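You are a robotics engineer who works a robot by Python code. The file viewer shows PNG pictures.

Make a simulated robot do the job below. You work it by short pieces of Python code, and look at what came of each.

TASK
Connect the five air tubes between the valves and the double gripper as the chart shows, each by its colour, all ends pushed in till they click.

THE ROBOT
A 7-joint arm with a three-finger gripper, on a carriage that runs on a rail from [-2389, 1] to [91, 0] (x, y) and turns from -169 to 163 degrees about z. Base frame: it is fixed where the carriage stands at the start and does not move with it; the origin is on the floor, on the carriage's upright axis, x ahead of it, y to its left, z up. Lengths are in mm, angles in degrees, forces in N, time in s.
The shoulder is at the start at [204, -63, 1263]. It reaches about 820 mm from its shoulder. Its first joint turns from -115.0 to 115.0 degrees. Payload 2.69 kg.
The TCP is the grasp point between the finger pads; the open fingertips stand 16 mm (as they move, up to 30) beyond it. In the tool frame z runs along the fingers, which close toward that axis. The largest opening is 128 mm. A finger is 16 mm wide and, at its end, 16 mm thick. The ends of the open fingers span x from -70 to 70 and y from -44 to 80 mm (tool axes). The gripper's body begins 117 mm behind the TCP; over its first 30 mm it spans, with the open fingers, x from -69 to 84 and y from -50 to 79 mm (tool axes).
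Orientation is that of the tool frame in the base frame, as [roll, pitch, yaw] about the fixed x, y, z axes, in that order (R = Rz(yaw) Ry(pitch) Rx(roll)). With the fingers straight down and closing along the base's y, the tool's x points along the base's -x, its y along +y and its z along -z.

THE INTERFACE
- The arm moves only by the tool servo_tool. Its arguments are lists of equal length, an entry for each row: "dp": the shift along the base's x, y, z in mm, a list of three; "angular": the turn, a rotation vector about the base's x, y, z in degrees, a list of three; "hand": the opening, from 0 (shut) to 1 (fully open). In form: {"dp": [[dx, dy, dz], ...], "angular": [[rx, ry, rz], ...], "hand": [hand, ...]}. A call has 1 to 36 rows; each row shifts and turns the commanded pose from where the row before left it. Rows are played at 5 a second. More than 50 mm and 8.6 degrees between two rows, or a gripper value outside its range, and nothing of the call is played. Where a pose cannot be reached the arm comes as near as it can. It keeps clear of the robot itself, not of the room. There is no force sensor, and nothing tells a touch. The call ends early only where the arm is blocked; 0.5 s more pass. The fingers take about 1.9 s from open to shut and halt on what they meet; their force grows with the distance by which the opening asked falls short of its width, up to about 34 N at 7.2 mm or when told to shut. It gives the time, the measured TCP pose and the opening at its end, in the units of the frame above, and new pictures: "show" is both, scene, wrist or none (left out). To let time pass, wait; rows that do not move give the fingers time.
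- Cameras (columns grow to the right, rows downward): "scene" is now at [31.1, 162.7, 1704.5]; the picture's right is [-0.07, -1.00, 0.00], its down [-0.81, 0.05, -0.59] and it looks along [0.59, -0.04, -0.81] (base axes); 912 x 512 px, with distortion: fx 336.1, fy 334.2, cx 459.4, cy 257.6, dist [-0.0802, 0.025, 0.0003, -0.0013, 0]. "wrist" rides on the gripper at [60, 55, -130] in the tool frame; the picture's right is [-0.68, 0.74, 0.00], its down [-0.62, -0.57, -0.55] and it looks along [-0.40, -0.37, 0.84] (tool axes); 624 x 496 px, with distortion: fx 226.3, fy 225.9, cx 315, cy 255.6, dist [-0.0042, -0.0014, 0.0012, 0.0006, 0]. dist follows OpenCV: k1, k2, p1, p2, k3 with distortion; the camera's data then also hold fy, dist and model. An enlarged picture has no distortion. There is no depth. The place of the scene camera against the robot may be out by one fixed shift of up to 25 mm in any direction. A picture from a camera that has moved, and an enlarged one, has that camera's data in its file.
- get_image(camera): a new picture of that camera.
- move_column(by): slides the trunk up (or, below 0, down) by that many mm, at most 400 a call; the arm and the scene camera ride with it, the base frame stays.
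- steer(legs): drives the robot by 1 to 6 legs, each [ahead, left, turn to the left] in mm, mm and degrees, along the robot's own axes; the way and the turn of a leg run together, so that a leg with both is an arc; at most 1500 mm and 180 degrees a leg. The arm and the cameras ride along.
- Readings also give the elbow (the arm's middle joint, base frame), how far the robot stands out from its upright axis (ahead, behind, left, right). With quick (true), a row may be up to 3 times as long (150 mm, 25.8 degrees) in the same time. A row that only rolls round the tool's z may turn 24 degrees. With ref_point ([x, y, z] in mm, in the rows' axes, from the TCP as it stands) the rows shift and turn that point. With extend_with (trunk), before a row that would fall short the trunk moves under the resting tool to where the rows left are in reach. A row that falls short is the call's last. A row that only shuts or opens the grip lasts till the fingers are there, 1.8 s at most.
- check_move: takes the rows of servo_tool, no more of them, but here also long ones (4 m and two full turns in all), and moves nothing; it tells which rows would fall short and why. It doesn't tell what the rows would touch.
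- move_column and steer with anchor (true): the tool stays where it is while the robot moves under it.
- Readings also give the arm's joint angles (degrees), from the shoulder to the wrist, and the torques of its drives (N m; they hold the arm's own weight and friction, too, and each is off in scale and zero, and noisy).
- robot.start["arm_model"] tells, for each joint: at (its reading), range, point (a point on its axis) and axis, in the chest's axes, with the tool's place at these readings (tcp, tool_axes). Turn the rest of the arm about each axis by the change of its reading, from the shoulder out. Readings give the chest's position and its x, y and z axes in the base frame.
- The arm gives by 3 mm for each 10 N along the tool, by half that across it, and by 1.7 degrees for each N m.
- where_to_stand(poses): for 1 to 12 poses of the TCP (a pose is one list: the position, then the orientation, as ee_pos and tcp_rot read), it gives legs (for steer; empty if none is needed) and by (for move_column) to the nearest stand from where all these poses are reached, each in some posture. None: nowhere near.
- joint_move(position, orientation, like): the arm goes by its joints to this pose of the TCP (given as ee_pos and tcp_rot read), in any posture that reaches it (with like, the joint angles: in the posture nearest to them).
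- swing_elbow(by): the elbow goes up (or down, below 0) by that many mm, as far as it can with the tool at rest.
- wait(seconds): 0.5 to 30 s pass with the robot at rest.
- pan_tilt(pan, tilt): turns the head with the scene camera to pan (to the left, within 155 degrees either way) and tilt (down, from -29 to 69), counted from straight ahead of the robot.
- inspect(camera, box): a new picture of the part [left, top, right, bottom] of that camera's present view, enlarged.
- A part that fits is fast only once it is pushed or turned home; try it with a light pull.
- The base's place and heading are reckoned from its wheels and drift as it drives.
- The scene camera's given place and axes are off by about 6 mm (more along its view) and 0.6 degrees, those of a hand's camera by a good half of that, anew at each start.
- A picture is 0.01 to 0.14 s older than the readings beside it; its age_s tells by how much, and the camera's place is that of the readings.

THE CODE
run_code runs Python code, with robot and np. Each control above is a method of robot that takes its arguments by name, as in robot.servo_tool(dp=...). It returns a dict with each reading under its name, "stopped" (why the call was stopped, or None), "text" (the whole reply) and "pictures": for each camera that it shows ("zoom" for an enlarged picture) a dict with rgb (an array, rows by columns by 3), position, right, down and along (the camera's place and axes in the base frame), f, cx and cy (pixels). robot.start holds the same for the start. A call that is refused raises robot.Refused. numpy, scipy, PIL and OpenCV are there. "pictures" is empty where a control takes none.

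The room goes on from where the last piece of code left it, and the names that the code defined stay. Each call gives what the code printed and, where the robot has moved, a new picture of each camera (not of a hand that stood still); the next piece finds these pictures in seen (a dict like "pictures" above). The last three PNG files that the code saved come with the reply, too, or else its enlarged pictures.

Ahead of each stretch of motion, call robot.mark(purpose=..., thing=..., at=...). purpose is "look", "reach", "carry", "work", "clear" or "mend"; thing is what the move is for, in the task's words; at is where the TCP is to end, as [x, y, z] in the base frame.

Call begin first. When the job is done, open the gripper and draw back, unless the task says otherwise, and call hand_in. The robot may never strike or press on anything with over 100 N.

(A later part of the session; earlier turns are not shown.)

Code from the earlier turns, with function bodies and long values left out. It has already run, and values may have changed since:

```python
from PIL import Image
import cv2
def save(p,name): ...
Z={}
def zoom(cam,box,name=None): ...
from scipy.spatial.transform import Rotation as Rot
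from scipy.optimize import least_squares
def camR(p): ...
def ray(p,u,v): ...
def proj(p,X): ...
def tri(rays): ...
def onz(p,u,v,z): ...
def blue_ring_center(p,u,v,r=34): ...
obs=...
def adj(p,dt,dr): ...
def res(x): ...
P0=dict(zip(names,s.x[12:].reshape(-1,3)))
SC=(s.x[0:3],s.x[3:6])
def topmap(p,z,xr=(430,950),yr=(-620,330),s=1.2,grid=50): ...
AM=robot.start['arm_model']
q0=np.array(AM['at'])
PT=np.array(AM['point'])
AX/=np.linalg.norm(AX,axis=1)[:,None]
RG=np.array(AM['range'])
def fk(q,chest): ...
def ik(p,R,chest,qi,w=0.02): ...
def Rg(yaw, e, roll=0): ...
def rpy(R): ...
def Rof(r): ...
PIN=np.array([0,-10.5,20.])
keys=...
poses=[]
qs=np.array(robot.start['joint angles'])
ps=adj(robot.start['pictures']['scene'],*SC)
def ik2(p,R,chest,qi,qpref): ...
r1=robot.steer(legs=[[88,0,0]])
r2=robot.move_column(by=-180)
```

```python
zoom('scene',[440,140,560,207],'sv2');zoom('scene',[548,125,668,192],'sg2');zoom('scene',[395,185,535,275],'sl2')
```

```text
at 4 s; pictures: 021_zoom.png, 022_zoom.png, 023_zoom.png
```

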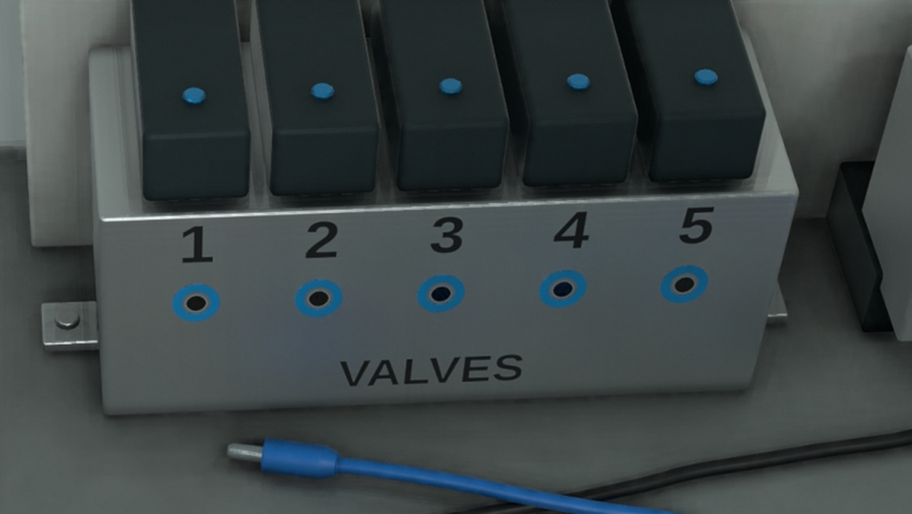

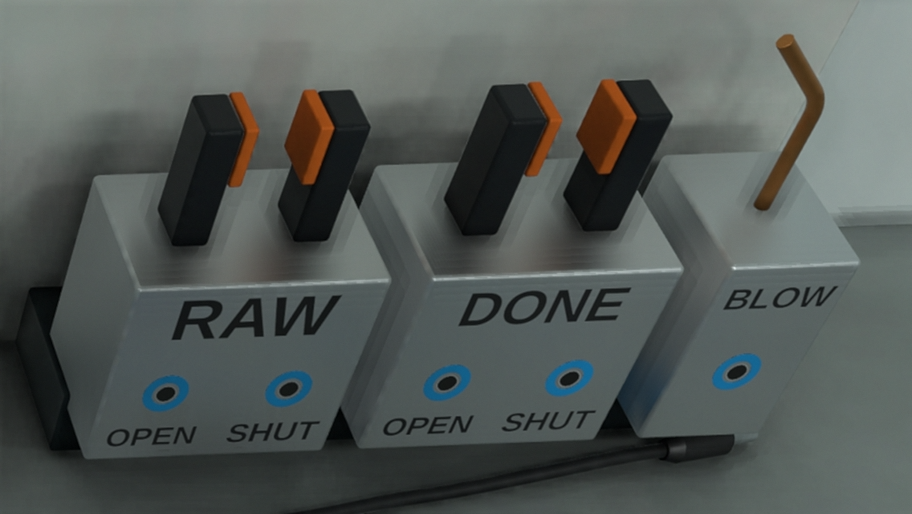

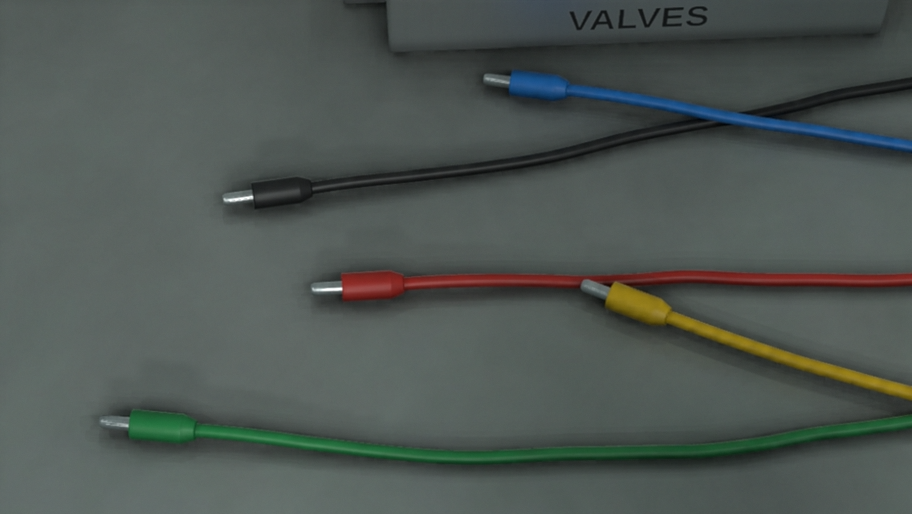

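```python
zoom('wrist',[235,290,365,393],'w3');zoom('wrist',[380,350,480,430],'w4');zoom('wrist',[524,280,624,440],'w5')
```

```text
at 4 s; pictures: 024_zoom.png, 025_zoom.png, 026_zoom.png
```

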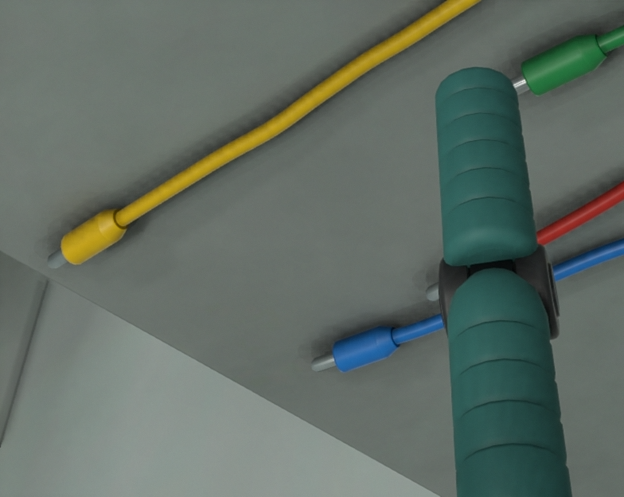

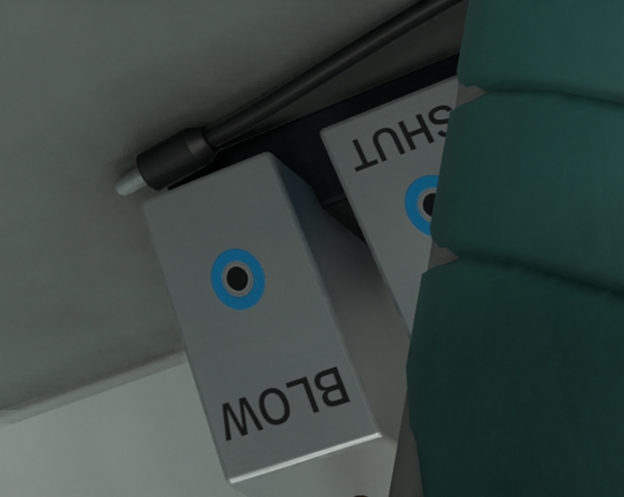

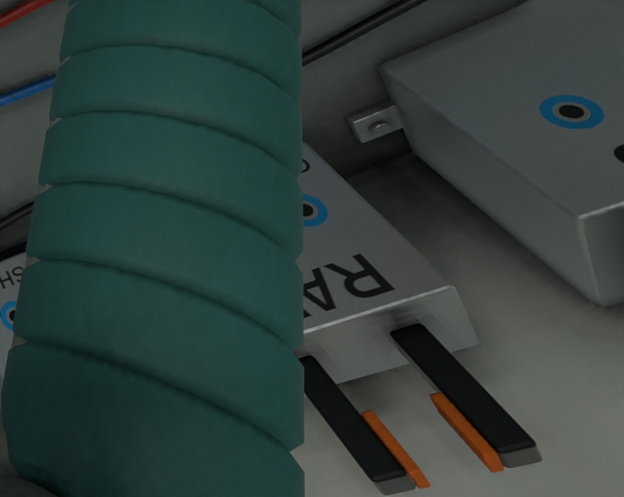

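```python
for k in ['sv','sg','sl','sr']: Z[k]['st']='s0'
for k in ['w1','w2']: Z[k]['st']='w0'
Z['s1']['st']='s1'
for k in ['sv2','sg2','sl2']: Z[k]['st']='s2'
for k in ['w3','w4','w5']: Z[k]['st']='w2'
def ring(n,z,u,v,r=30):
    c=blue_ring_center(Z[z],u,v,r);obs.append((n,z,c[0],c[1]));return np.array(c)
for a in [('v1','sv2',196,302),('v2','sv2',318,298),('v3','sv2',441,293),('v4','sv2',563,289),('v5','sv2',684,284),('ro','sg2',165,394),('rs','sg2',289,389),('do','sg2',447,383),('ds','sg2',569,378),('bl','sg2',737,372),('bl','w4',237,278,40),('v5','w5',571,111,42)]:
    print(a[:2],ring(*a))
for a in [('v1','s1',124,235),('v2','s1',175,233),('v3','s1',225,231),('v4','s1',274,229),('v5','s1',324,227),('ro','s1',447,221),('rs','s1',500,219),('do','s1',568,217),('ds','s1',620,214),('bl','s1',692,212)]:
    ring(*a,r=15)
obs+=[('bL','sv2',228,451),('l3','sv2',451,86),('l4','sv2',578,82),('l5','sv2',706,77),('noz','sg2',786,41),('yL','sl2',582,284),('kR','w4',118,190),('bR','w3',312,367),('bR','w1',156,246),('yR','w3',50,264),('yR','w1',28,184),('rR','w3',427,296),
 ('kL','sl',209,191),('kL','sl2',223,199),('rL','sl',296,284),('rL','sl2',312,289),('gL','sl',92,417),('gL','sl2',100,422)]
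PORTS=['v1','v2','v3','v4','v5','ro','rs','do','ds','bl']
TABLEPTS=['bL','gR','rR','kR','bR','yR','kL','rL','gL']
def camfix(p,W,S,sn=None):
    q=dict(p);R=camR(p).T
    if p['st'][0]=='w':
        pos=np.array(p['position'])+R@W[:3];R=R@Rot.from_rotvec(np.radians(W[3:])).as_matrix()
    else:
        pos=np.array(p['position'])+S[:3];R=R@Rot.from_rotvec(np.radians(S[3:])).as_matrix()
    if sn is not None:
        pos=pos+sn[:3];R=Rot.from_rotvec(np.radians(sn[3:])).as_matrix()@R
    q['position']=pos;q['right'],q['down'],q['along']=R.T
    return q
BA={'P':dict(P0),'W':np.zeros(6),'S':np.zeros(6),'N':{}}
def bundle(verbose=True):
    names=sorted(set(o[0] for o in obs));sts=sorted(set(Z[o[1]]['st'] for o in obs));zs=sorted(set(o[1] for o in obs))
    byz={z:[o for o in obs if o[1]==z] for z in zs}
    def unpack(x):
        N=dict(zip(sts,x[13:13+6*len(sts)].reshape(-1,6)));P=dict(zip(names,x[13+6*len(sts):].reshape(-1,3)))
        return x[:6],x[6:12],x[12],N,P
    def res(x):
        W,S,zt,N,P=unpack(x)
        r=[W[:3]/3,W[3:]/0.35,S[:3]/14,S[3:]/0.6]
        for k,n in N.items(): r+= [n[:3]/(2.0 if k in('s0','w0') else 0.8),n[3:]/0.08]
        for z in zs:
            q=camfix(Z[z],W,S,N[Z[z]['st']]);oo=byz[z]
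            uv=np.atleast_2d(proj(q,[P[o[0]] for o in oo]))
            sg=np.array([[0.6 if o[0] in PORTS else 2.0] for o in oo])
            r.append(((uv-np.array([o[2:4] for o in oo]))/sg).ravel())
        r.append([(P[a][2]-P[b][2])/0.05 for a,b in [('v1','v2'),('v2','v3'),('v3','v4'),('v4','v5'),('ro','rs'),('rs','do'),('do','ds'),('ds','bl'),('l3','l4'),('l4','l5')]])
        for a,b,c in [('v1','v2','v3'),('v2','v3','v4'),('v3','v4','v5')]: r.append((P[a]-2*P[b]+P[c])[:2]/0.05)
        r.append((P['ro']-P['rs']-P['do']+P['ds'])[:2]/0.05)
        d=(P['ro']-P['bl'])[:2];d=d/np.linalg.norm(d);nn=np.array([d[1],-d[0]])
        r.append([(P[a]-P['ro'])[:2]@nn/0.05 for a in('rs','do','ds')])
        r.append([(P[a][2]-zt)/0.7 for a in TABLEPTS if a in P])
        return np.concatenate(r)
    x0=np.concatenate([BA['W'],BA['S'],[BA.get('zt',845)]]+[BA['N'].get(k,np.zeros(6)) for k in sts]+[BA['P'].get(n,np.array([700,-100,850.])) for n in names])
    s=least_squares(res,x0,loss='soft_l1',f_scale=2.5,x_scale='jac')
    W,S,zt,N,P=unpack(s.x);BA.update(W=W,S=S,zt=zt,N=N,P=P)
    sd=np.sqrt(np.diag(np.linalg.inv(s.jac.T@s.jac)));sW,sS,szt,sN,sP=unpack(sd)
    print('cost',round(s.cost,1),'n',len(s.fun)-len(x0),'W',W,'+-',sW,'\nS',S,'zt',round(zt,1),'+-',round(szt,1))
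    if verbose:
        for n in names: print(n,P[n],sP[n])
        for k in sts: print(k,N[k])
bundle()
```

```text
('v1', 'sv2') [195.59 302.36  36.39  46.93  83.71]
('v2', 'sv2') [318.12 297.74  36.34  47.28  78.75]
('v3', 'sv2') [440.42 292.99  35.76  47.65  76.1 ]
('v4', 'sv2') [562.29 288.37  35.46  48.11  72.4 ]
('v5', 'sv2') [683.74 283.85  34.64  48.63  70.24]
('ro', 'sg2') [165.22 393.16  31.54  47.96  65.44]
('rs', 'sg2') [288.16 388.43  31.04  48.8   64.02]
('do', 'sg2') [446.69 382.34  30.03  49.96  62.91]
('ds', 'sg2') [568.83 377.68  29.46  50.89  62.56]
('bl', 'sg2') [736.29 371.37  28.49  52.4   62.  ]
('bl', 'w4') [237.53 278.85  51.86  61.02 161.63]
('v5', 'w5') [571.75 111.54  32.22  64.34  98.35]
cost 5.3 n 105 W [-0.48  0.29 -0.53 -0.1  -0.16  0.11] +- [2.96 2.95 2.96 0.22 0.26 0.28] 
S [  7.97   7.13 -13.96  -0.03  -0.58  -0.43] zt 852.6 +- 4.5
bL [805.29 106.75 852.48] [5.34 4.9  4.54]
bR [ 659.65 -557.41  852.56] [4.76 5.22 4.59]
bl [ 833.98 -398.34  899.39] [5.02 4.44 4.4 ]
do [ 834.01 -284.13  899.39] [4.91 4.28 4.4 ]
ds [ 834.   -332.21  899.39] [4.94 4.33 4.4 ]
gL [606.28 286.32 852.57] [5.06 5.49 4.6 ]
gR [ 583.39 -390.56  852.58] [4.11 4.2  4.6 ]
kL [732.68 234.69 852.57] [5.42 5.33 4.6 ]
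kR [ 848.14 -434.18  852.74] [5.51 4.78 4.6 ]
l3 [858.64  27.43 971.3 ] [5.36 4.71 4.21]
l4 [858.44 -17.37 971.3 ] [5.27 4.59 4.21]
l5 [858.49 -62.56 971.3 ] [5.2  4.5  4.21]
noz [ 868.17 -373.42 1019.93] [5.82 4.7  4.45]
rL [675.13 194.29 852.58] [5.02 5.06 4.6 ]
rR [ 654.87 -486.1   852.57] [4.53 4.63 4.58]
ro [ 834.05 -173.86  899.39] [4.93 4.28 4.4 ]
rs [ 834.03 -221.94  899.39] [4.91 4.26 4.4 ]
v1 [833.28 117.91 900.12] [5.3  4.93 4.29]
v2 [833.28  72.85 900.12] [5.18 4.78 4.29]
v3 [833.28  27.78 900.12] [5.07 4.65 4.29]
v4 [833.28 -17.28 900.11] [4.98 4.53 4.29]
v5 [833.28 -62.35 900.11] [4.91 4.44 4.29]
yL [671.17  72.13 852.98] [4.84 4.52 4.47]
yR [ 536.88 -583.85  852.54] [4.2  5.4  4.58]
s0 [ 0.02 -0.08  0.01  0.01 -0.01  0.  ]
s1 [-0.01 -0.04 -0.03 -0.01  0.    0.  ]
s2 [ 0.03  0.07 -0.02  0.01  0.    0.  ]
w0 [ 0.67 -0.1   0.94 -0.01 -0.03 -0.03]
w2 [-0.13 -0.01 -0.11 -0.    0.03  0.02]
at 4 s; pictures: none, as the robot has not moved
```

```python
def cam(z): 
    p=Z[z] if isinstance(z,str) else z
    return camfix(p,BA['W'],BA['S'],BA['N'].get(p['st']))
zt=BA['zt']
for n,pts in [('bR',[(312,367),(338,358),(395,337)]),('yR',[(50,264),(68,252),(120,219)])]:
    pp=[onz(cam('w3'),u,v,zt) for u,v in pts];d=pp[0]-pp[2];print(n,np.array(pp),np.degrees(np.arctan2(d[1],d[0])),np.linalg.norm(d))
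for n,z,pts in [('bL','sv2',[(228,451),(263,455),(318,461),(337,466)]),('rL','sl2',[(312,289),(343,287),(388,285),(404,283)])]:
    pp=np.array([onz(cam(z),u,v,zt) for u,v in pts]);print(n,np.linalg.norm(pp-pp[0],axis=1))
o,d=ray(cam('sv2'),290,457);dist=(zt-o[2])/d[2];print('mm/px',dist*(d@Z['sv2']['along'])/Z['sv2']['f'])
ch=np.array(r2['chest position']);qc=np.array(r2['joint angles'])
Rt=Rg(-95,32);pt=np.array([668,-440,990.])
qt,err=ik2(pt,Rt,ch,np.array([17,11,72,69,109,-69,66.]),np.zeros(2));print(qt,err)
for f in np.linspace(0,1,11):
    p,R,pts=fk(qc+(qt-qc)*f,ch);print(p.round(0),R[:,2],pts[5].round(0))
```

```text
bR [[ 659.26 -557.28  852.58]
 [ 661.98 -544.1   852.58]
 [ 667.08 -515.3   852.58]] -100.55266453033632 42.698991926541
yR [[ 536.52 -583.5   852.58]
 [ 536.56 -572.05  852.58]
 [ 537.32 -540.98  852.58]] -91.0858922298585 42.53213078180152
bL [ 0.   13.25 33.99 41.34]
rL [ 0.   14.03 34.4  41.7 ]
mm/px 0.37464292791730697
[ 13.24  10.05  46.6   87.24 121.69 -65.67  52.2 ] 0.0074439794849029475
[ 408. -280.  992.] [-0. -0. -1.] [ 408. -280. 1272.]
[ 489. -312.  992.] [ 0.19 -0.09 -0.98] [ 435. -286. 1266.]
[ 563. -344. 1002.] [ 0.36 -0.19 -0.91] [ 463. -290. 1258.]
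[ 626. -376. 1017.] [ 0.48 -0.3  -0.83] [ 492. -291. 1248.]
[ 674. -406. 1033.] [ 0.54 -0.42 -0.73] [ 522. -289. 1237.]
[ 705. -435. 1045.] [ 0.55 -0.54 -0.64] [ 552. -283. 1224.]
[ 721. -457. 1050.] [ 0.5  -0.65 -0.57] [ 581. -274. 1210.]
[ 722. -471. 1046.] [ 0.4  -0.75 -0.53] [ 610. -261. 1194.]
[ 712. -474. 1034.] [ 0.26 -0.82 -0.51] [ 638. -245. 1177.]
[ 693. -464. 1014.] [ 0.1  -0.85 -0.52] [ 664. -226. 1158.]
[ 668. -440.  990.] [-0.07 -0.84 -0.53] [ 689. -203. 1138.]
at 4 s; pictures: none, as the robot has not moved
```

```python
ST={'n':2}
def upd(r):
    ST['r']=r;ST['p']=np.array(r['ee_pos'],float);ST['R']=Rof(r['tcp_rot']);ST['n']+=1
    print('t',r['time_s'],'p',ST['p'],'rot',r['tcp_rot'],'w',r['gripper_width'],'q',r['joint angles'],'tq',r['joint torques'],'STOP' if r['stopped'] else '',r['stopped'] or '')
    return r
_zoom=zoom
def zoom(camn,box,name=None):
    p=robot.inspect(camera=camn,box=[int(round(b)) for b in box])['pictures']['zoom'];p['st']=camn[0]+str(ST['n'])
    if name: Z[name]=p
    return p
r=upd(robot.joint_move(position=list(pt),orientation=list(rpy(Rt)),like=list(qt)))
print(r['text'])
```

```text
t 7.9 p [ 667.2 -441.   990.3] rot [122.0, -0.1, -4.9] w 128.0 q [13.2, 10.3, 46.6, 87.3, 121.6, -65.5, 52.2] tq [-0.23, 0.31, -14.53, -5.6, -1.17, -1.3, -0.02]  
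time_s: 7.9
ee_pos: [667.2, -441.0, 990.3]
tcp_rot: [122.0, -0.1, -4.9]
gripper_width: 128.0
joint angles: [13.2, 10.3, 46.6, 87.3, 121.6, -65.5, 52.2]
joint torques: [-0.23, 0.31, -14.53, -5.6, -1.17, -1.3, -0.02]
elbow: [513.3, -128.7, 1276.6]
trunk travel left (down, up): [-720.0, 270.0]
robot x, y, heading: [84.3, -1.0, 0.2]
stands out: [673.0, 2685.0, 222.0, 498.0]
chest position: [85.3, 1.0, 1102.6]
chest axes: [[1.0, 0.0019, -0.0001], [-0.0019, 1.0, -0.0004], [0.0001, 0.0004, 1.0]]
head pan, tilt: [-3.8, 54.0]
at 8 s; pictures: scene, wrist
```

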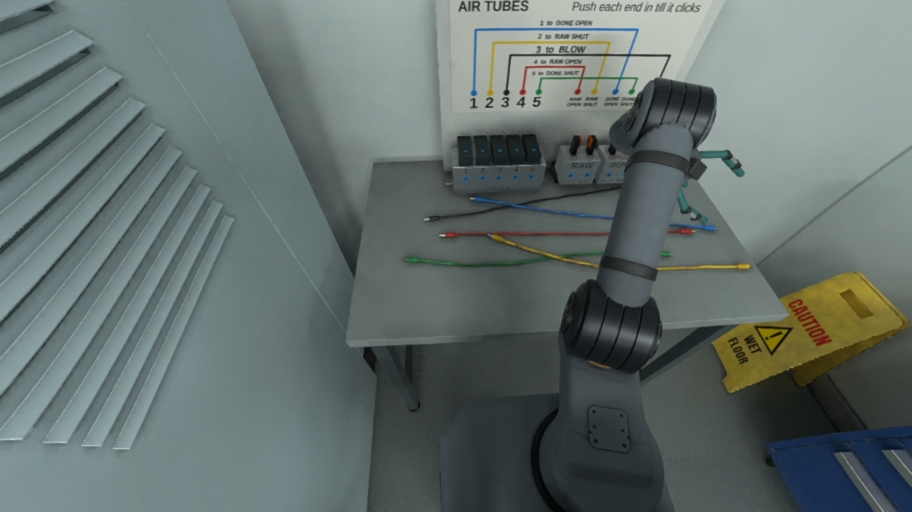

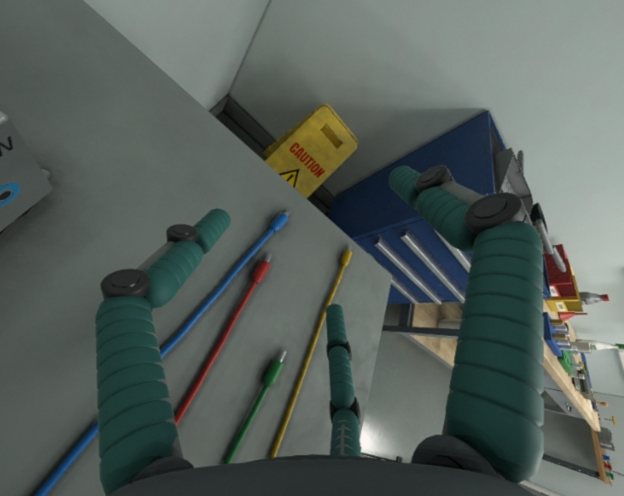

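```python
zoom('wrist',[235,195,365,298],'w6');zoom('wrist',[225,310,335,397],'w7');zoom('scene',[650,135,790,290],'s3')
```

```text
at 8 s; pictures: 029_zoom.png, 030_zoom.png, 031_zoom.png
```

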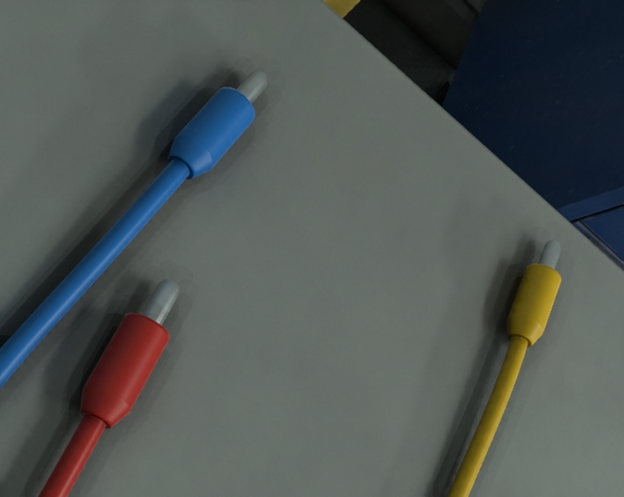

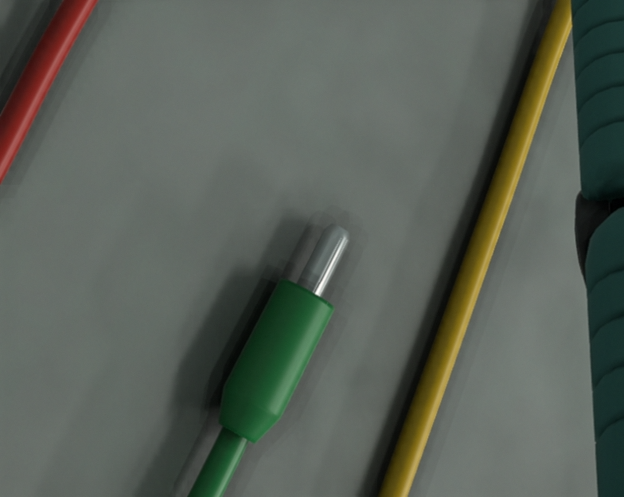

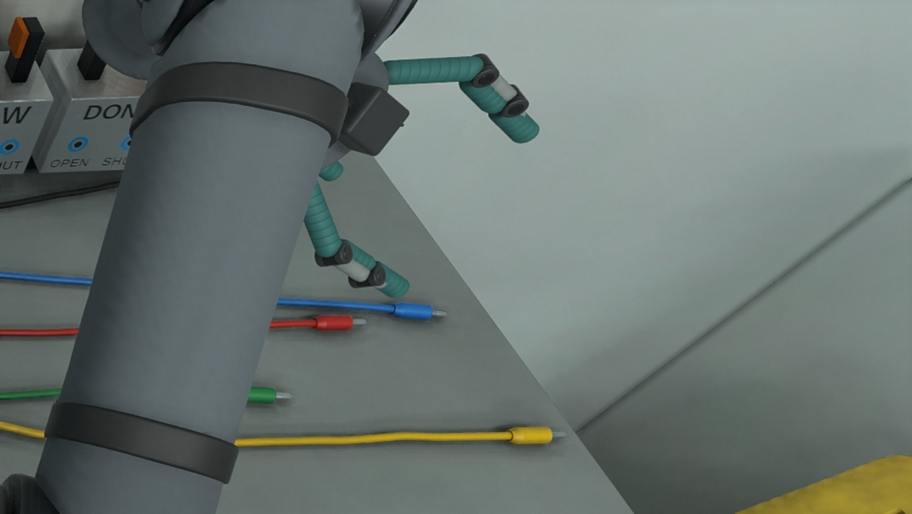

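```python
obs+=[('bR','w6',263,74),('rR','w6',172,283),('yR','w6',555,243),('gR','w7',341,227),('bR','s3',446,314),('rR','s3',367,322),('gR','s3',291,396),('yR','s3',565,434)]
ring('do','s3',77,144,16)
bundle(False);zt=BA['zt']
for n in TABLEPTS+PORTS: print(n,BA['P'][n])
pp=np.array([onz(cam('w6'),u,v,zt) for u,v in [(263,74),(238,102),(181,168)]]);d=pp[0]-pp[2];print(pp,np.degrees(np.arctan2(d[1],d[0])))
from scipy.spatial.transform import Slerp
from scipy.interpolate import PchipInterpolator
CMD={'p':pt.copy(),'R':Rt.copy(),'h':1.0}
def rows_through(wps,vmax=35,wmax=7.0,nmin=2,ease=True):
    # wps: list of (p,R,hand); a smooth path through them, cut into rows
    P=[CMD['p']]+[np.array(w[0],float) for w in wps];Rs=[CMD['R']]+[w[1] for w in wps];H=[CMD['h']]+[w[2] for w in wps]
    L=[max(np.linalg.norm(P[i+1]-P[i])/vmax,np.degrees(Rot.from_matrix(Rs[i+1]@Rs[i].T).magnitude())/wmax,1e-3) for i in range(len(wps))]
    T=np.concatenate([[0],np.cumsum(L)])
    fp=PchipInterpolator(T,np.array(P)) if len(wps)>1 else (lambda t:P[0]+np.outer(t/T[-1],P[1]-P[0]))
    sl=Slerp(T,Rot.from_matrix(Rs))
    n=max(nmin,int(np.ceil(T[-1]))+(1 if ease and T[-1]>1.5 else 0))
    while True:
        w=np.ones(n)
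        if ease and n>=3: w[0]=w[-1]=0.5
        t=np.clip(np.concatenate([[0],np.cumsum(w)])/w.sum()*T[-1],0,T[-1])
        pp=np.array(fp(t));rr=sl(t)
        dp=np.diff(pp,axis=0);an=np.degrees((rr[1:]*rr[:-1].inv()).as_rotvec())
        if np.linalg.norm(dp,axis=1).max()<49 and np.linalg.norm(an,axis=1).max()<8.4: break
        n+=1
    return dp,an,np.interp(t[1:],T,H),pp[1:],rr[1:].as_matrix()
def go(wps,vmax=35,wmax=7.0,nmin=2,hands=None,check=True,dry=False,ease=True):
    dp,an,h,pp,rr=rows_through(wps,vmax,wmax,nmin,ease)
    if hands is not None: h=np.full(len(h),hands)
    args=dict(dp=dp.tolist(),angular=an.tolist(),hand=[float(np.clip(x,0,1)) for x in h])
    if dry: print(len(h),robot.check_move(**args)['text']);return
    r=upd(robot.servo_tool(**args))
    CMD.update(p=pp[-1],R=rr[-1],h=float(h[-1]))
    print('  rows',len(h),'err',ST['p']-CMD['p'],np.degrees(Rot.from_matrix(ST['R']@CMD['R'].T).as_rotvec()))
    if r['stopped']: print(r['text'])
    return r
def dirv(yaw): return np.array([np.cos(np.radians(yaw)),np.sin(np.radians(yaw)),0])
yaw=np.degrees(np.arctan2(d[1],d[0]));tip=BA['P']['bR'];a=dirv(yaw)
R=Rg(yaw,25);pin=tip-31*a
wp=[(pin-20*a+[0,0,45]-R@PIN,R,34/128)]
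go(wp,vmax=14,dry=True)
robot.mark(purpose='reach',thing='blue air tube, right end',at=list(pin-R@PIN))
go(wp,vmax=14)
```

```text
cost 7.0 n 123 W [-1.66 -1.99 -1.67 -0.1  -0.19  0.18] +- [1.87 1.78 2.84 0.19 0.22 0.26] 
S [  6.51   6.08 -15.99  -0.02  -0.58  -0.38] zt 854.1 +- 3.9
bL [800.73 105.69 853.97]
gR [ 578.99 -389.08  854.17]
rR [ 650.15 -483.88  854.06]
kR [ 842.66 -432.7   854.21]
bR [ 655.03 -555.36  854.  ]
yR [ 532.21 -580.6   854.22]
kL [728.54 233.13 854.09]
rL [671.2  192.96 854.1 ]
gL [602.75 284.62 854.1 ]
v1 [828.8  116.78 901.2 ]
v2 [828.75  71.91 901.19]
v3 [828.7   27.04 901.19]
v4 [828.64 -17.83 901.19]
v5 [828.59 -62.69 901.19]
ro [ 829.39 -173.76  900.32]
rs [ 829.32 -221.64  900.32]
do [ 829.23 -283.54  900.32]
ds [ 829.16 -331.41  900.32]
bl [ 829.07 -397.25  900.32]
[[ 654.99 -555.59  854.1 ]
 [ 657.65 -542.19  854.1 ]
 [ 662.96 -513.36  854.1 ]] -100.67994789523313
8 every row is in reach
t 10.0 p [ 667.5 -493.   917.6] rot [115.1, 0.1, -10.8] w 33.9 q [14.9, 11.2, 67.4, 69.2, 117.9, -72.8, 61.5] tq [-0.02, 0.34, -16.56, -4.67, -1.41, -1.38, 0.0]  
  rows 8 err [ 0.48 -1.21  0.63] [ 0.12  0.08 -0.12]
at 10 s; pictures: scene, wrist
```

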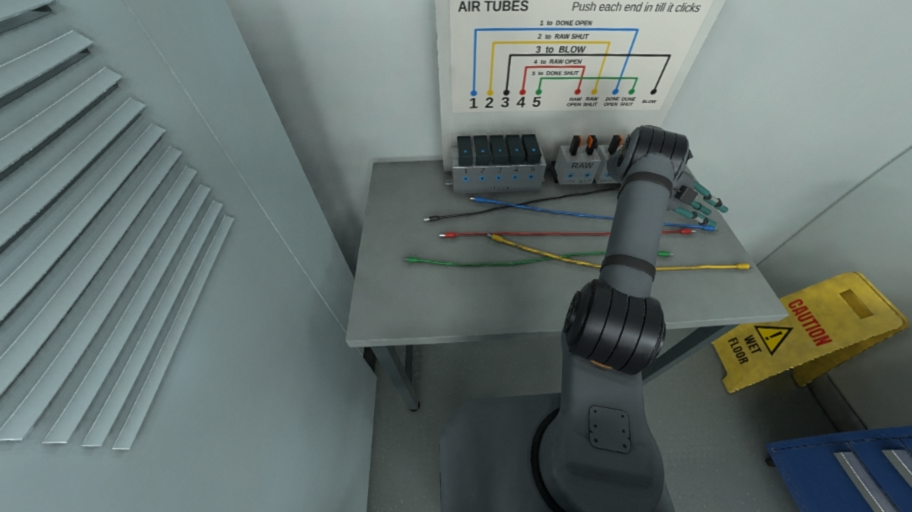

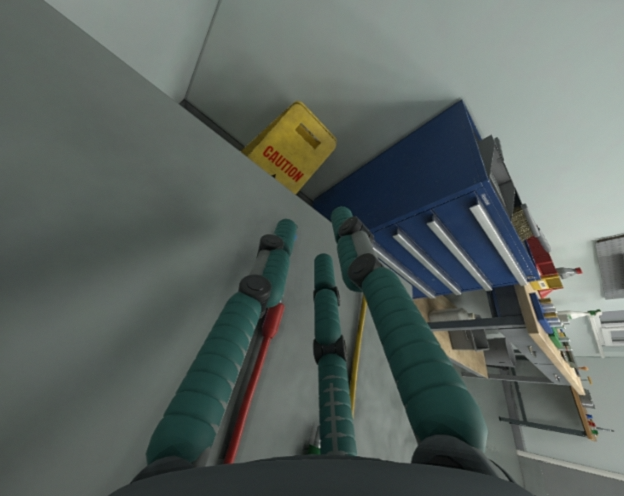

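```python
zoom('wrist',[230,190,390,317],'w8');zoom('scene',[660,165,760,245],'s4')
ST['R4']=ST['R'].copy();ST['p4']=ST['p'].copy()
```

```text
at 10 s; pictures: 035_zoom.png, 036_zoom.png
```

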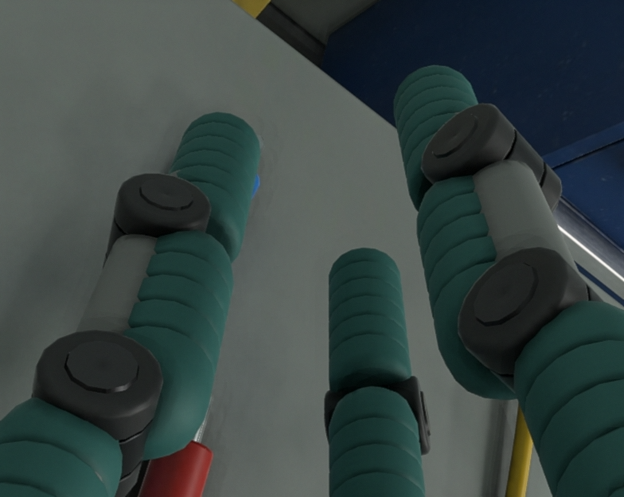

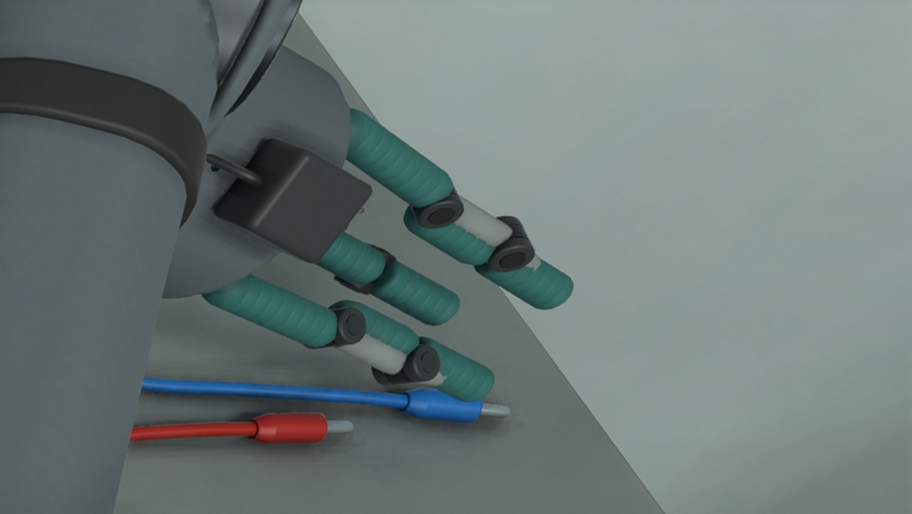

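```python
WC=np.array([60,55,-130.])
def toolcam(p):
    # the wrist camera in tool axes (nominal, then corrected), no pose noise
    q=dict(p);q['position']=WT['pos'];q['right'],q['down'],q['along']=WT['R'];q['st']='w'
    return camfix(q,BA['W'],BA['S'])
pw=Z['w8'];WT={'pos':ST['R'].T@(np.array(pw['position'])-ST['p']),'R':camR(pw)@ST['R']}
print(WT)
for k in ['w1','w3']: pass
p0=robot.start['pictures']['wrist'];R0=Rof(robot.start['tcp_rot']);print(R0.T@(p0['position']-np.array(robot.start['ee_pos'])),camR(p0)@R0)
def circ(c,ax,r,n=48):
    ax=np.array(ax,float)/np.linalg.norm(ax);e1=np.cross(ax,[0.3,0.5,0.81]);e1/=np.linalg.norm(e1);e2=np.cross(ax,e1);t=np.linspace(0,2*np.pi,n)
    return np.array(c)+r*(np.outer(np.cos(t),e1)+np.outer(np.sin(t),e2))
def draw(im,q,pts,col):
    uv=np.atleast_2d(proj(q,pts));cv2.polylines(im,[np.round(uv*16).astype(np.int32)],False,col,1,cv2.LINE_AA,4)
def img(z): return np.ascontiguousarray(np.asarray(Z[z]['rgb']).astype(np.uint8)).copy()
FA=np.radians([90,-30,210])
im=img('w8');im2=img('s4');q=toolcam(Z['w8']);q2=cam('s4')
for an in FA:
    for zz,col in [(30,(255,0,0)),(22,(255,255,0)),(0,(255,255,255))]:
        c=circ([25*np.cos(an),25*np.sin(an),zz],[0,0,1],8)
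        draw(im,q,c,col);draw(im2,q2,c@ST['R'].T+ST['p'],col)
Image.fromarray(im).save('a.png');Image.fromarray(im2).save('b.png')
```

```text
{'pos': array([  56.85,   53.88, -129.44]), 'R': array([[-0.68,  0.74,  0.  ],
       [-0.62, -0.57, -0.55],
       [-0.4 , -0.37,  0.84]])}
[  63.72   53.02 -127.6 ] [[-0.68  0.74  0.  ]
 [-0.62 -0.56 -0.55]
 [-0.4  -0.37  0.84]]
at 10 s; pictures: a.png, b.png
```

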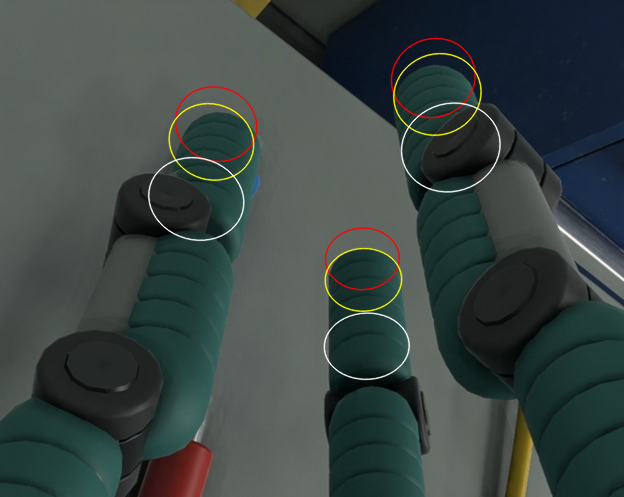

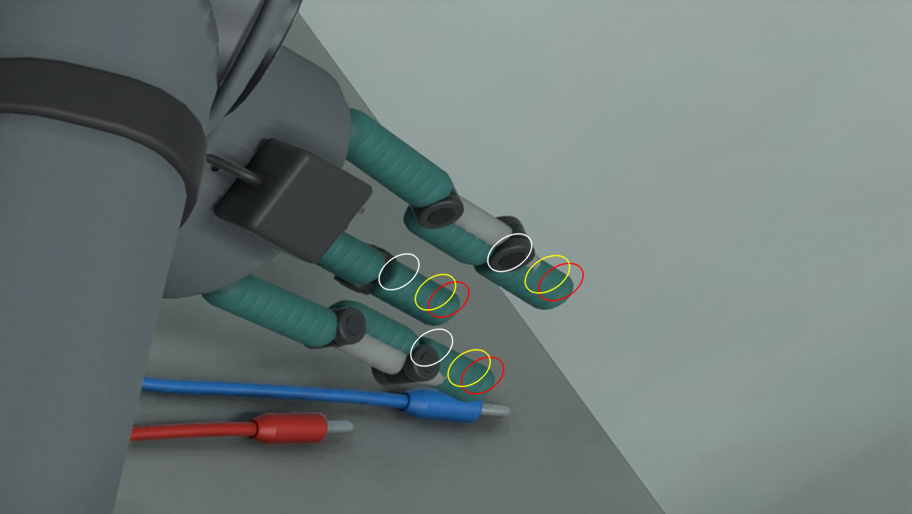

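```python
print(robot.get_image(camera='wrist')['text'])
for nm,p,ee,rot,q,chs in [('0',robot.start['pictures']['wrist'],robot.start['ee_pos'],robot.start['tcp_rot'],robot.start['joint angles'],[0,0,1282.6]),('2',Z['w3'],r2['ee_pos'],r2['tcp_rot'],r2['joint angles'],[85,0.3,1102.7]),('3',Z['w6'],[667.2,-441.0,990.3],[122.0,-0.1,-4.9],[13.2, 10.3, 46.6, 87.3, 121.6, -65.5, 52.2],[85,0.3,1102.7]),('4',Z['w8'],ST['p'],ST['r']['tcp_rot'],ST['r']['joint angles'],[85,0.3,1102.7])]:
    R=Rof(rot);d=np.array(p['position'])-(np.array(ee)+R@WC)
    f=fk(np.array(q),np.array(chs))
    print(nm,'base',d,'tool',R.T@d,'fk-ee',f[0]-ee, (camR(p)@R).round(4).tolist())
```

```text
taken
0 base [-3.73 -1.97 -2.4 ] tool [ 3.72 -1.98  2.4 ] fk-ee [-0.89 -0.77 -0.68] [[-0.6756, 0.7372, 0.0009], [-0.6163, -0.564, -0.5496], [-0.4046, -0.372, 0.8354]]
2 base [-1.93 -1.17 -1.7 ] tool [ 1.93 -1.17  1.7 ] fk-ee [-0.62 -1.26 -0.48] [[-0.6761, 0.7368, 0.0001], [-0.6153, -0.5644, -0.5504], [-0.4054, -0.3722, 0.8349]]
3 base [-0.91  0.6  -0.94] tool [-0.96 -1.07  0.05] fk-ee [-0.49 -0.24 -0.9 ] [[-0.6772, 0.7359, -0.0001], [-0.6147, -0.5659, -0.5494], [-0.4044, -0.3719, 0.8356]]
4 base [-3.1   0.56 -1.25] tool [-3.15 -1.12  0.56] fk-ee [-1.36 -0.33 -0.92] [[-0.6767, 0.7363, 0.0002], [-0.6166, -0.5665, -0.5466], [-0.4022, -0.3699, 0.8374]]
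at 10 s; pictures: none, as the robot has not moved
```

```python
al=np.array([-0.4042,-0.3715,0.8358]);al/=np.linalg.norm(al);rt=np.array([-0.6764,0.7365,0.]);rt-=al*(rt@al);rt/=np.linalg.norm(rt)
WT={'pos':WC.copy(),'R':np.array([rt,np.cross(al,rt),al])}
def tcam(p,W=None):
    q=dict(p);q['position']=WT['pos'];q['right'],q['down'],q['along']=WT['R'];q['st']='w'
    return camfix(q,BA['W'] if W is None else W,None)
def rays(q,uv):
    uv=np.array(uv,float);d=np.stack([(uv[:,0]-q['cx'])/q['f'],(uv[:,1]-q['cy'])/q['f'],np.ones(len(uv))],1)@camR(q)
    return np.array(q['position'],float),d/np.linalg.norm(d,axis=1)[:,None]
def tealedge(z,box):
    im=np.asarray(Z[z]['rgb']).astype(float);im=cv2.GaussianBlur(im,(0,0),0.8)
    s=(im[...,1]-im[...,0])/(im.sum(2)+30)
    m=((s>0.085)&(im[...,1]>im[...,2]-2)).astype(np.uint8);m=cv2.morphologyEx(m,cv2.MORPH_CLOSE,np.ones((3,3),np.uint8))
    cs,_=cv2.findContours(m,cv2.RETR_EXTERNAL,cv2.CHAIN_APPROX_NONE);c=np.concatenate([k[:,0] for k in cs if len(k)>100])
    return c[(c[:,0]>=box[0])&(c[:,0]<=box[2])&(c[:,1]>=box[1])&(c[:,1]<=box[3])][::3].astype(float)
Z['f1']['st']='w0';Z['f2']['st']='w0'
FE=[('w8',0,25,tealedge('w8',[385,55,480,98])),('w8',0,25,tealedge('w8',[385,98,412,170])),('w8',1,25,tealedge('w8',[165,105,270,168])),('w8',1,25,tealedge('w8',[235,200,270,240])),('w8',2,25,tealedge('w8',[320,240,420,360])),
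 ('f1',0,72,tealedge('f1',[65,75,165,104])),('f1',0,72,tealedge('f1',[65,104,135,200])),('f2',1,72,tealedge('f2',[425,95,555,150])),('f2',1,72,tealedge('f2',[490,150,555,235])),('w3',2,72,tealedge('w3',[430,60,510,75])),('w3',2,72,tealedge('w3',[425,100,540,210])),('w3',2,72,tealedge('w3',[425,75,460,100]))]
def padsdf(o,d,c,ze,f,rad):
    t0=((np.array([c[0],c[1],ze-10])-o)@d.T);t=t0[:,None]+np.linspace(-30,30,241)[None]
    X=o+d[:,None]*t[...,None];rr=np.hypot(X[...,0]-c[0],X[...,1]-c[1])-(rad-f);zz=X[...,2]-(ze-f)
    return (np.hypot(np.maximum(rr,0),np.maximum(zz,0))+np.minimum(np.maximum(rr,zz),0)-f).min(1)
def fres(x):
    W=x[:6];z34,f,rad,zo,r1_,r2_=x[6:12];r=[W[:3]/3,W[3:]/0.35,[(zo-16)/0.6,(rad-8)/0.3,r1_/0.3,r2_/0.3]]
    for z,i,rho,uv in FE:
        o,d=rays(tcam(Z[z],W),uv);rho2=rho+(r1_ if rho==25 else r2_)
        r.append(padsdf(o,d,rho2*np.array([np.cos(FA[i]),np.sin(FA[i])]),z34 if rho==25 else zo,f,rad)/0.3)
    return np.concatenate(r)
s=least_squares(fres,np.r_[np.zeros(6),25,5,8,16,0,0],loss='soft_l1');print(s.x,s.cost,len(s.fun),np.sqrt(np.diag(np.linalg.inv(s.jac.T@s.jac))))
FW=s.x.copy()
im=img('w8')
for z,i,rho,uv in FE:
    if z=='w8':
        for u,v in uv: im[int(v),int(u)]=[255,0,0]
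Image.fromarray(im).save('a.png')
```

```text
[-1.24 -2.4  -4.56  0.06 -0.09  0.23 29.6   3.15  7.67 16.04  0.01 -0.28] 96.96958167686529 460 [0.37 0.76 1.23 0.12 0.12 0.04 0.63 0.97 0.05 0.6  0.15 0.41]
at 10 s; pictures: a.png
```

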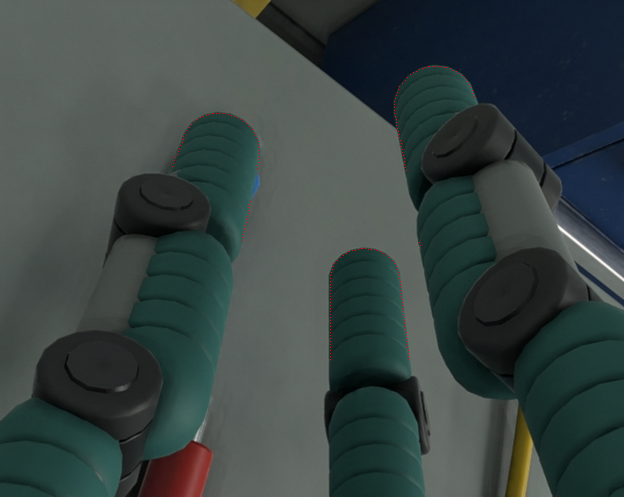

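```python
def setpose(z,ps,Rs):
    # set a wrist picture's nominal camera from the mean of several tool poses and its own given pose
    p=Z[z]
    if 'raw' not in p: p['raw']=(np.array(p['position'],float),camR(p))
    Rc=p['raw'][1].T@WT['R'];Rc=Rot.from_matrix(Rc).as_matrix()
    Rm=Rot.from_matrix([Rc]+list(Rs)).mean().as_matrix()
    pm=np.mean([p['raw'][0]-Rm@WC]+[np.array(x,float) for x in ps],0)
    p['tool']=(pm,Rm);p['position']=pm+Rm@WC;p['right'],p['down'],p['along']=WT['R']@Rm.T
for z in ['w1','w2']: setpose(z,[robot.start['ee_pos']],[Rof(robot.start['tcp_rot'])])
for z in ['w3','w4','w5']: setpose(z,[r2['ee_pos']],[Rof(r2['tcp_rot'])])
for z in ['w6','w7']: setpose(z,[[667.2,-441.0,990.3],pt],[Rof([122.0,-0.1,-4.9]),Rt])
setpose('w8',[ST['p'],CMD['p']],[ST['R'],CMD['R']])
def zoom(camn,box,name=None):
    p=robot.inspect(camera=camn,box=[int(round(b)) for b in box])['pictures']['zoom'];p['st']=camn[0]+str(ST['n'])
    name=name or 'tmp';Z[name]=p
    if camn=='wrist': setpose(name,[ST['p']],[ST['R']])
    return p
import inspect as _i
WPR=(FW[:6].copy(),np.array([0.4,0.7,1.2,0.12,0.12,0.08]))
def bundle(verbose=True):
    names=sorted(set(o[0] for o in obs));sts=sorted(set(Z[o[1]]['st'] for o in obs));zs=sorted(set(o[1] for o in obs))
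    byz={z:[o for o in obs if o[1]==z] for z in zs}
    def unpack(x):
        N=dict(zip(sts,x[13:13+6*len(sts)].reshape(-1,6)));P=dict(zip(names,x[13+6*len(sts):].reshape(-1,3)))
        return x[:6],x[6:12],x[12],N,P
    def res(x):
        W,S,zt,N,P=unpack(x)
        r=[(W-WPR[0])/WPR[1],S[:3]/14,S[3:]/0.6]
        for k,n in N.items(): r+= [n[:3]/(2.0 if k in('s0','w0') else 0.7 if k[0]=='w' else 1.0),n[3:]/0.08]
        for z in zs:
            q=camfix(Z[z],W,S,N[Z[z]['st']]);oo=byz[z]
            uv=np.atleast_2d(proj(q,[P[o[0]] for o in oo]))
            sg=np.array([[0.6 if o[0] in PORTS else 2.0] for o in oo])
            r.append(((uv-np.array([o[2:4] for o in oo]))/sg).ravel())
        r.append([(P[a][2]-P[b][2])/0.05 for a,b in [('v1','v2'),('v2','v3'),('v3','v4'),('v4','v5'),('ro','rs'),('rs','do'),('do','ds'),('ds','bl'),('l3','l4'),('l4','l5')]])
        for a,b,c in [('v1','v2','v3'),('v2','v3','v4'),('v3','v4','v5')]: r.append((P[a]-2*P[b]+P[c])[:2]/0.05)
        r.append((P['ro']-P['rs']-P['do']+P['ds'])[:2]/0.05)
        d=(P['ro']-P['bl'])[:2];d=d/np.linalg.norm(d);nn=np.array([d[1],-d[0]])
        r.append([(P[a]-P['ro'])[:2]@nn/0.05 for a in('rs','do','ds')])
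        r.append([(P[a][2]-zt)/0.5 for a in TABLEPTS if a in P])
        return np.concatenate(r)
    x0=np.concatenate([BA['W'],BA['S'],[BA.get('zt',845)]]+[BA['N'].get(k,np.zeros(6)) for k in sts]+[BA['P'].get(n,np.array([700,-100,850.])) for n in names])
    s=least_squares(res,x0,loss='soft_l1',f_scale=2.5,x_scale='jac')
    W,S,zt,N,P=unpack(s.x);BA.update(W=W,S=S,zt=zt,N=N,P=P)
    sd=np.sqrt(np.diag(np.linalg.inv(s.jac.T@s.jac)));sW,sS,szt,sN,sP=unpack(sd);BA['sP']=sP
    print('cost',round(s.cost,1),'n',len(s.fun)-len(x0),'W',W,'+-',sW,'\nS',S,'zt',round(zt,1),'+-',round(szt,1))
    if verbose:
        for n in names: print(n,P[n],sP[n])
        for k in sts: print(k,N[k])
obs+=[('bR','s4',510,411),('rR','s4',353,427)]
bundle()
```

```text
cost 6.8 n 127 W [-1.31 -2.1  -4.67 -0.07 -0.18  0.22] +- [0.38 0.65 1.13 0.1  0.1  0.08] 
S [  6.5   10.01 -10.48  -0.04  -0.56  -0.29] zt 855.7 +- 1.9
bL [803.76 108.86 855.67] [2.28 2.08 1.92]
bR [ 656.37 -555.19  855.59] [0.91 1.72 1.93]
bl [ 831.13 -396.41  902.27] [1.93 1.31 1.93]
do [ 831.54 -282.24  902.27] [1.98 1.14 1.93]
ds [ 831.37 -330.31  902.27] [1.95 1.19 1.93]
gL [605.27 288.93 855.69] [2.26 2.97 1.94]
gR [ 580.06 -387.98  855.76] [0.88 1.   1.86]
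kL [731.59 236.98 855.69] [2.39 2.69 1.94]
kR [ 844.94 -432.11  855.76] [1.84 1.48 1.93]
l3 [856.77  29.28 974.59] [2.78 1.75 1.97]
l4 [856.42 -15.52 974.59] [2.71 1.61 1.97]
l5 [856.31 -60.7  974.59] [2.64 1.49 1.97]
noz [ 865.48 -371.73 1022.78] [3.33 2.06 2.43]
rL [673.89 196.68 855.7 ] [2.16 2.54 1.94]
rR [ 651.48 -483.38  855.65] [0.85 1.35 1.9 ]
ro [ 831.94 -172.01  902.27] [2.1  1.2  1.94]
rs [ 831.77 -220.08  902.27] [2.04 1.15 1.93]
v1 [831.64 119.88 903.47] [2.55 2.06 1.96]
v2 [831.49  74.82 903.47] [2.45 1.87 1.96]
v3 [831.34  29.76 903.47] [2.37 1.7  1.96]
v4 [831.19 -15.29 903.46] [2.29 1.54 1.96]
v5 [831.04 -60.34 903.46] [2.21 1.4  1.96]
yL [669.32  74.52 856.4 ] [2.46 2.   2.57]
yR [ 532.85 -580.54  855.76] [0.9  1.8  1.88]
s0 [-0.08 -0.05  0.15  0.01 -0.01 -0.  ]
s1 [-0.03 -0.1   0.   -0.01  0.   -0.  ]
s2 [-0.03  0.13  0.05  0.01  0.   -0.  ]
s3 [ 0.04 -0.05 -0.12 -0.    0.01  0.01]
s4 [ 0.07  0.08 -0.01  0.01 -0.    0.01]
w0 [-0.01 -0.48  0.67 -0.03 -0.02 -0.02]
w2 [-0.01 -0.07  0.13 -0.02  0.01  0.01]
w3 [-0.01  0.1  -0.18  0.01 -0.01 -0.01]
at 10 s; pictures: none, as the robot has not moved
```

```python
PIN=np.array([0,-10.0,27.0]);E=24;zt=BA['zt']
pp=np.array([onz(cam('w6'),u,v,zt) for u,v in [(263,74),(238,102),(181,168)]]);d=pp[0]-pp[2];yaw=np.degrees(np.arctan2(d[1],d[0]));print(pp,yaw)
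tip=BA['P']['bR'];a=dirv(yaw);R=Rg(yaw,E);pin=tip-30.5*a
go([(pin+[0,0,9]-R@PIN,R,26/128)],vmax=15)
def wbox(X,half=40,asp=624/496):
    p=seen['wrist'];uv=proj(dict(p,position=WT['pos'],right=WT['R'][0],down=WT['R'][1],along=WT['R'][2]),X)
    return [uv[0]-half*asp,uv[1]-half,uv[0]+half*asp,uv[1]+half]
print(wbox([0,-5,28]))
zoom('wrist',[250,190,370,286],'w9');zoom('scene',[675,190,755,245],'s5')
```

```text
[[ 656.37 -555.48  855.7 ]
 [ 659.05 -542.01  855.7 ]
 [ 664.4  -513.    855.7 ]] -100.70454753591473
t 11.6 p [ 665.5 -504.5  884.6] rot [113.8, 0.1, -10.8] w 26.6 q [15.8, 11.1, 74.1, 64.2, 115.5, -73.0, 64.0] tq [-0.39, 0.08, -16.67, -5.0, -1.33, -1.56, 0.03]  
  rows 4 err [-0.36  0.48 -0.11] [-0.18  0.14 -0.1 ]
[np.float64(260.1579221814552), np.float64(195.51624958390013), np.float64(360.80308347177777), np.float64(275.51624958390016)]
at 12 s; pictures: scene, wrist, 039_zoom.png, 040_zoom.png
```

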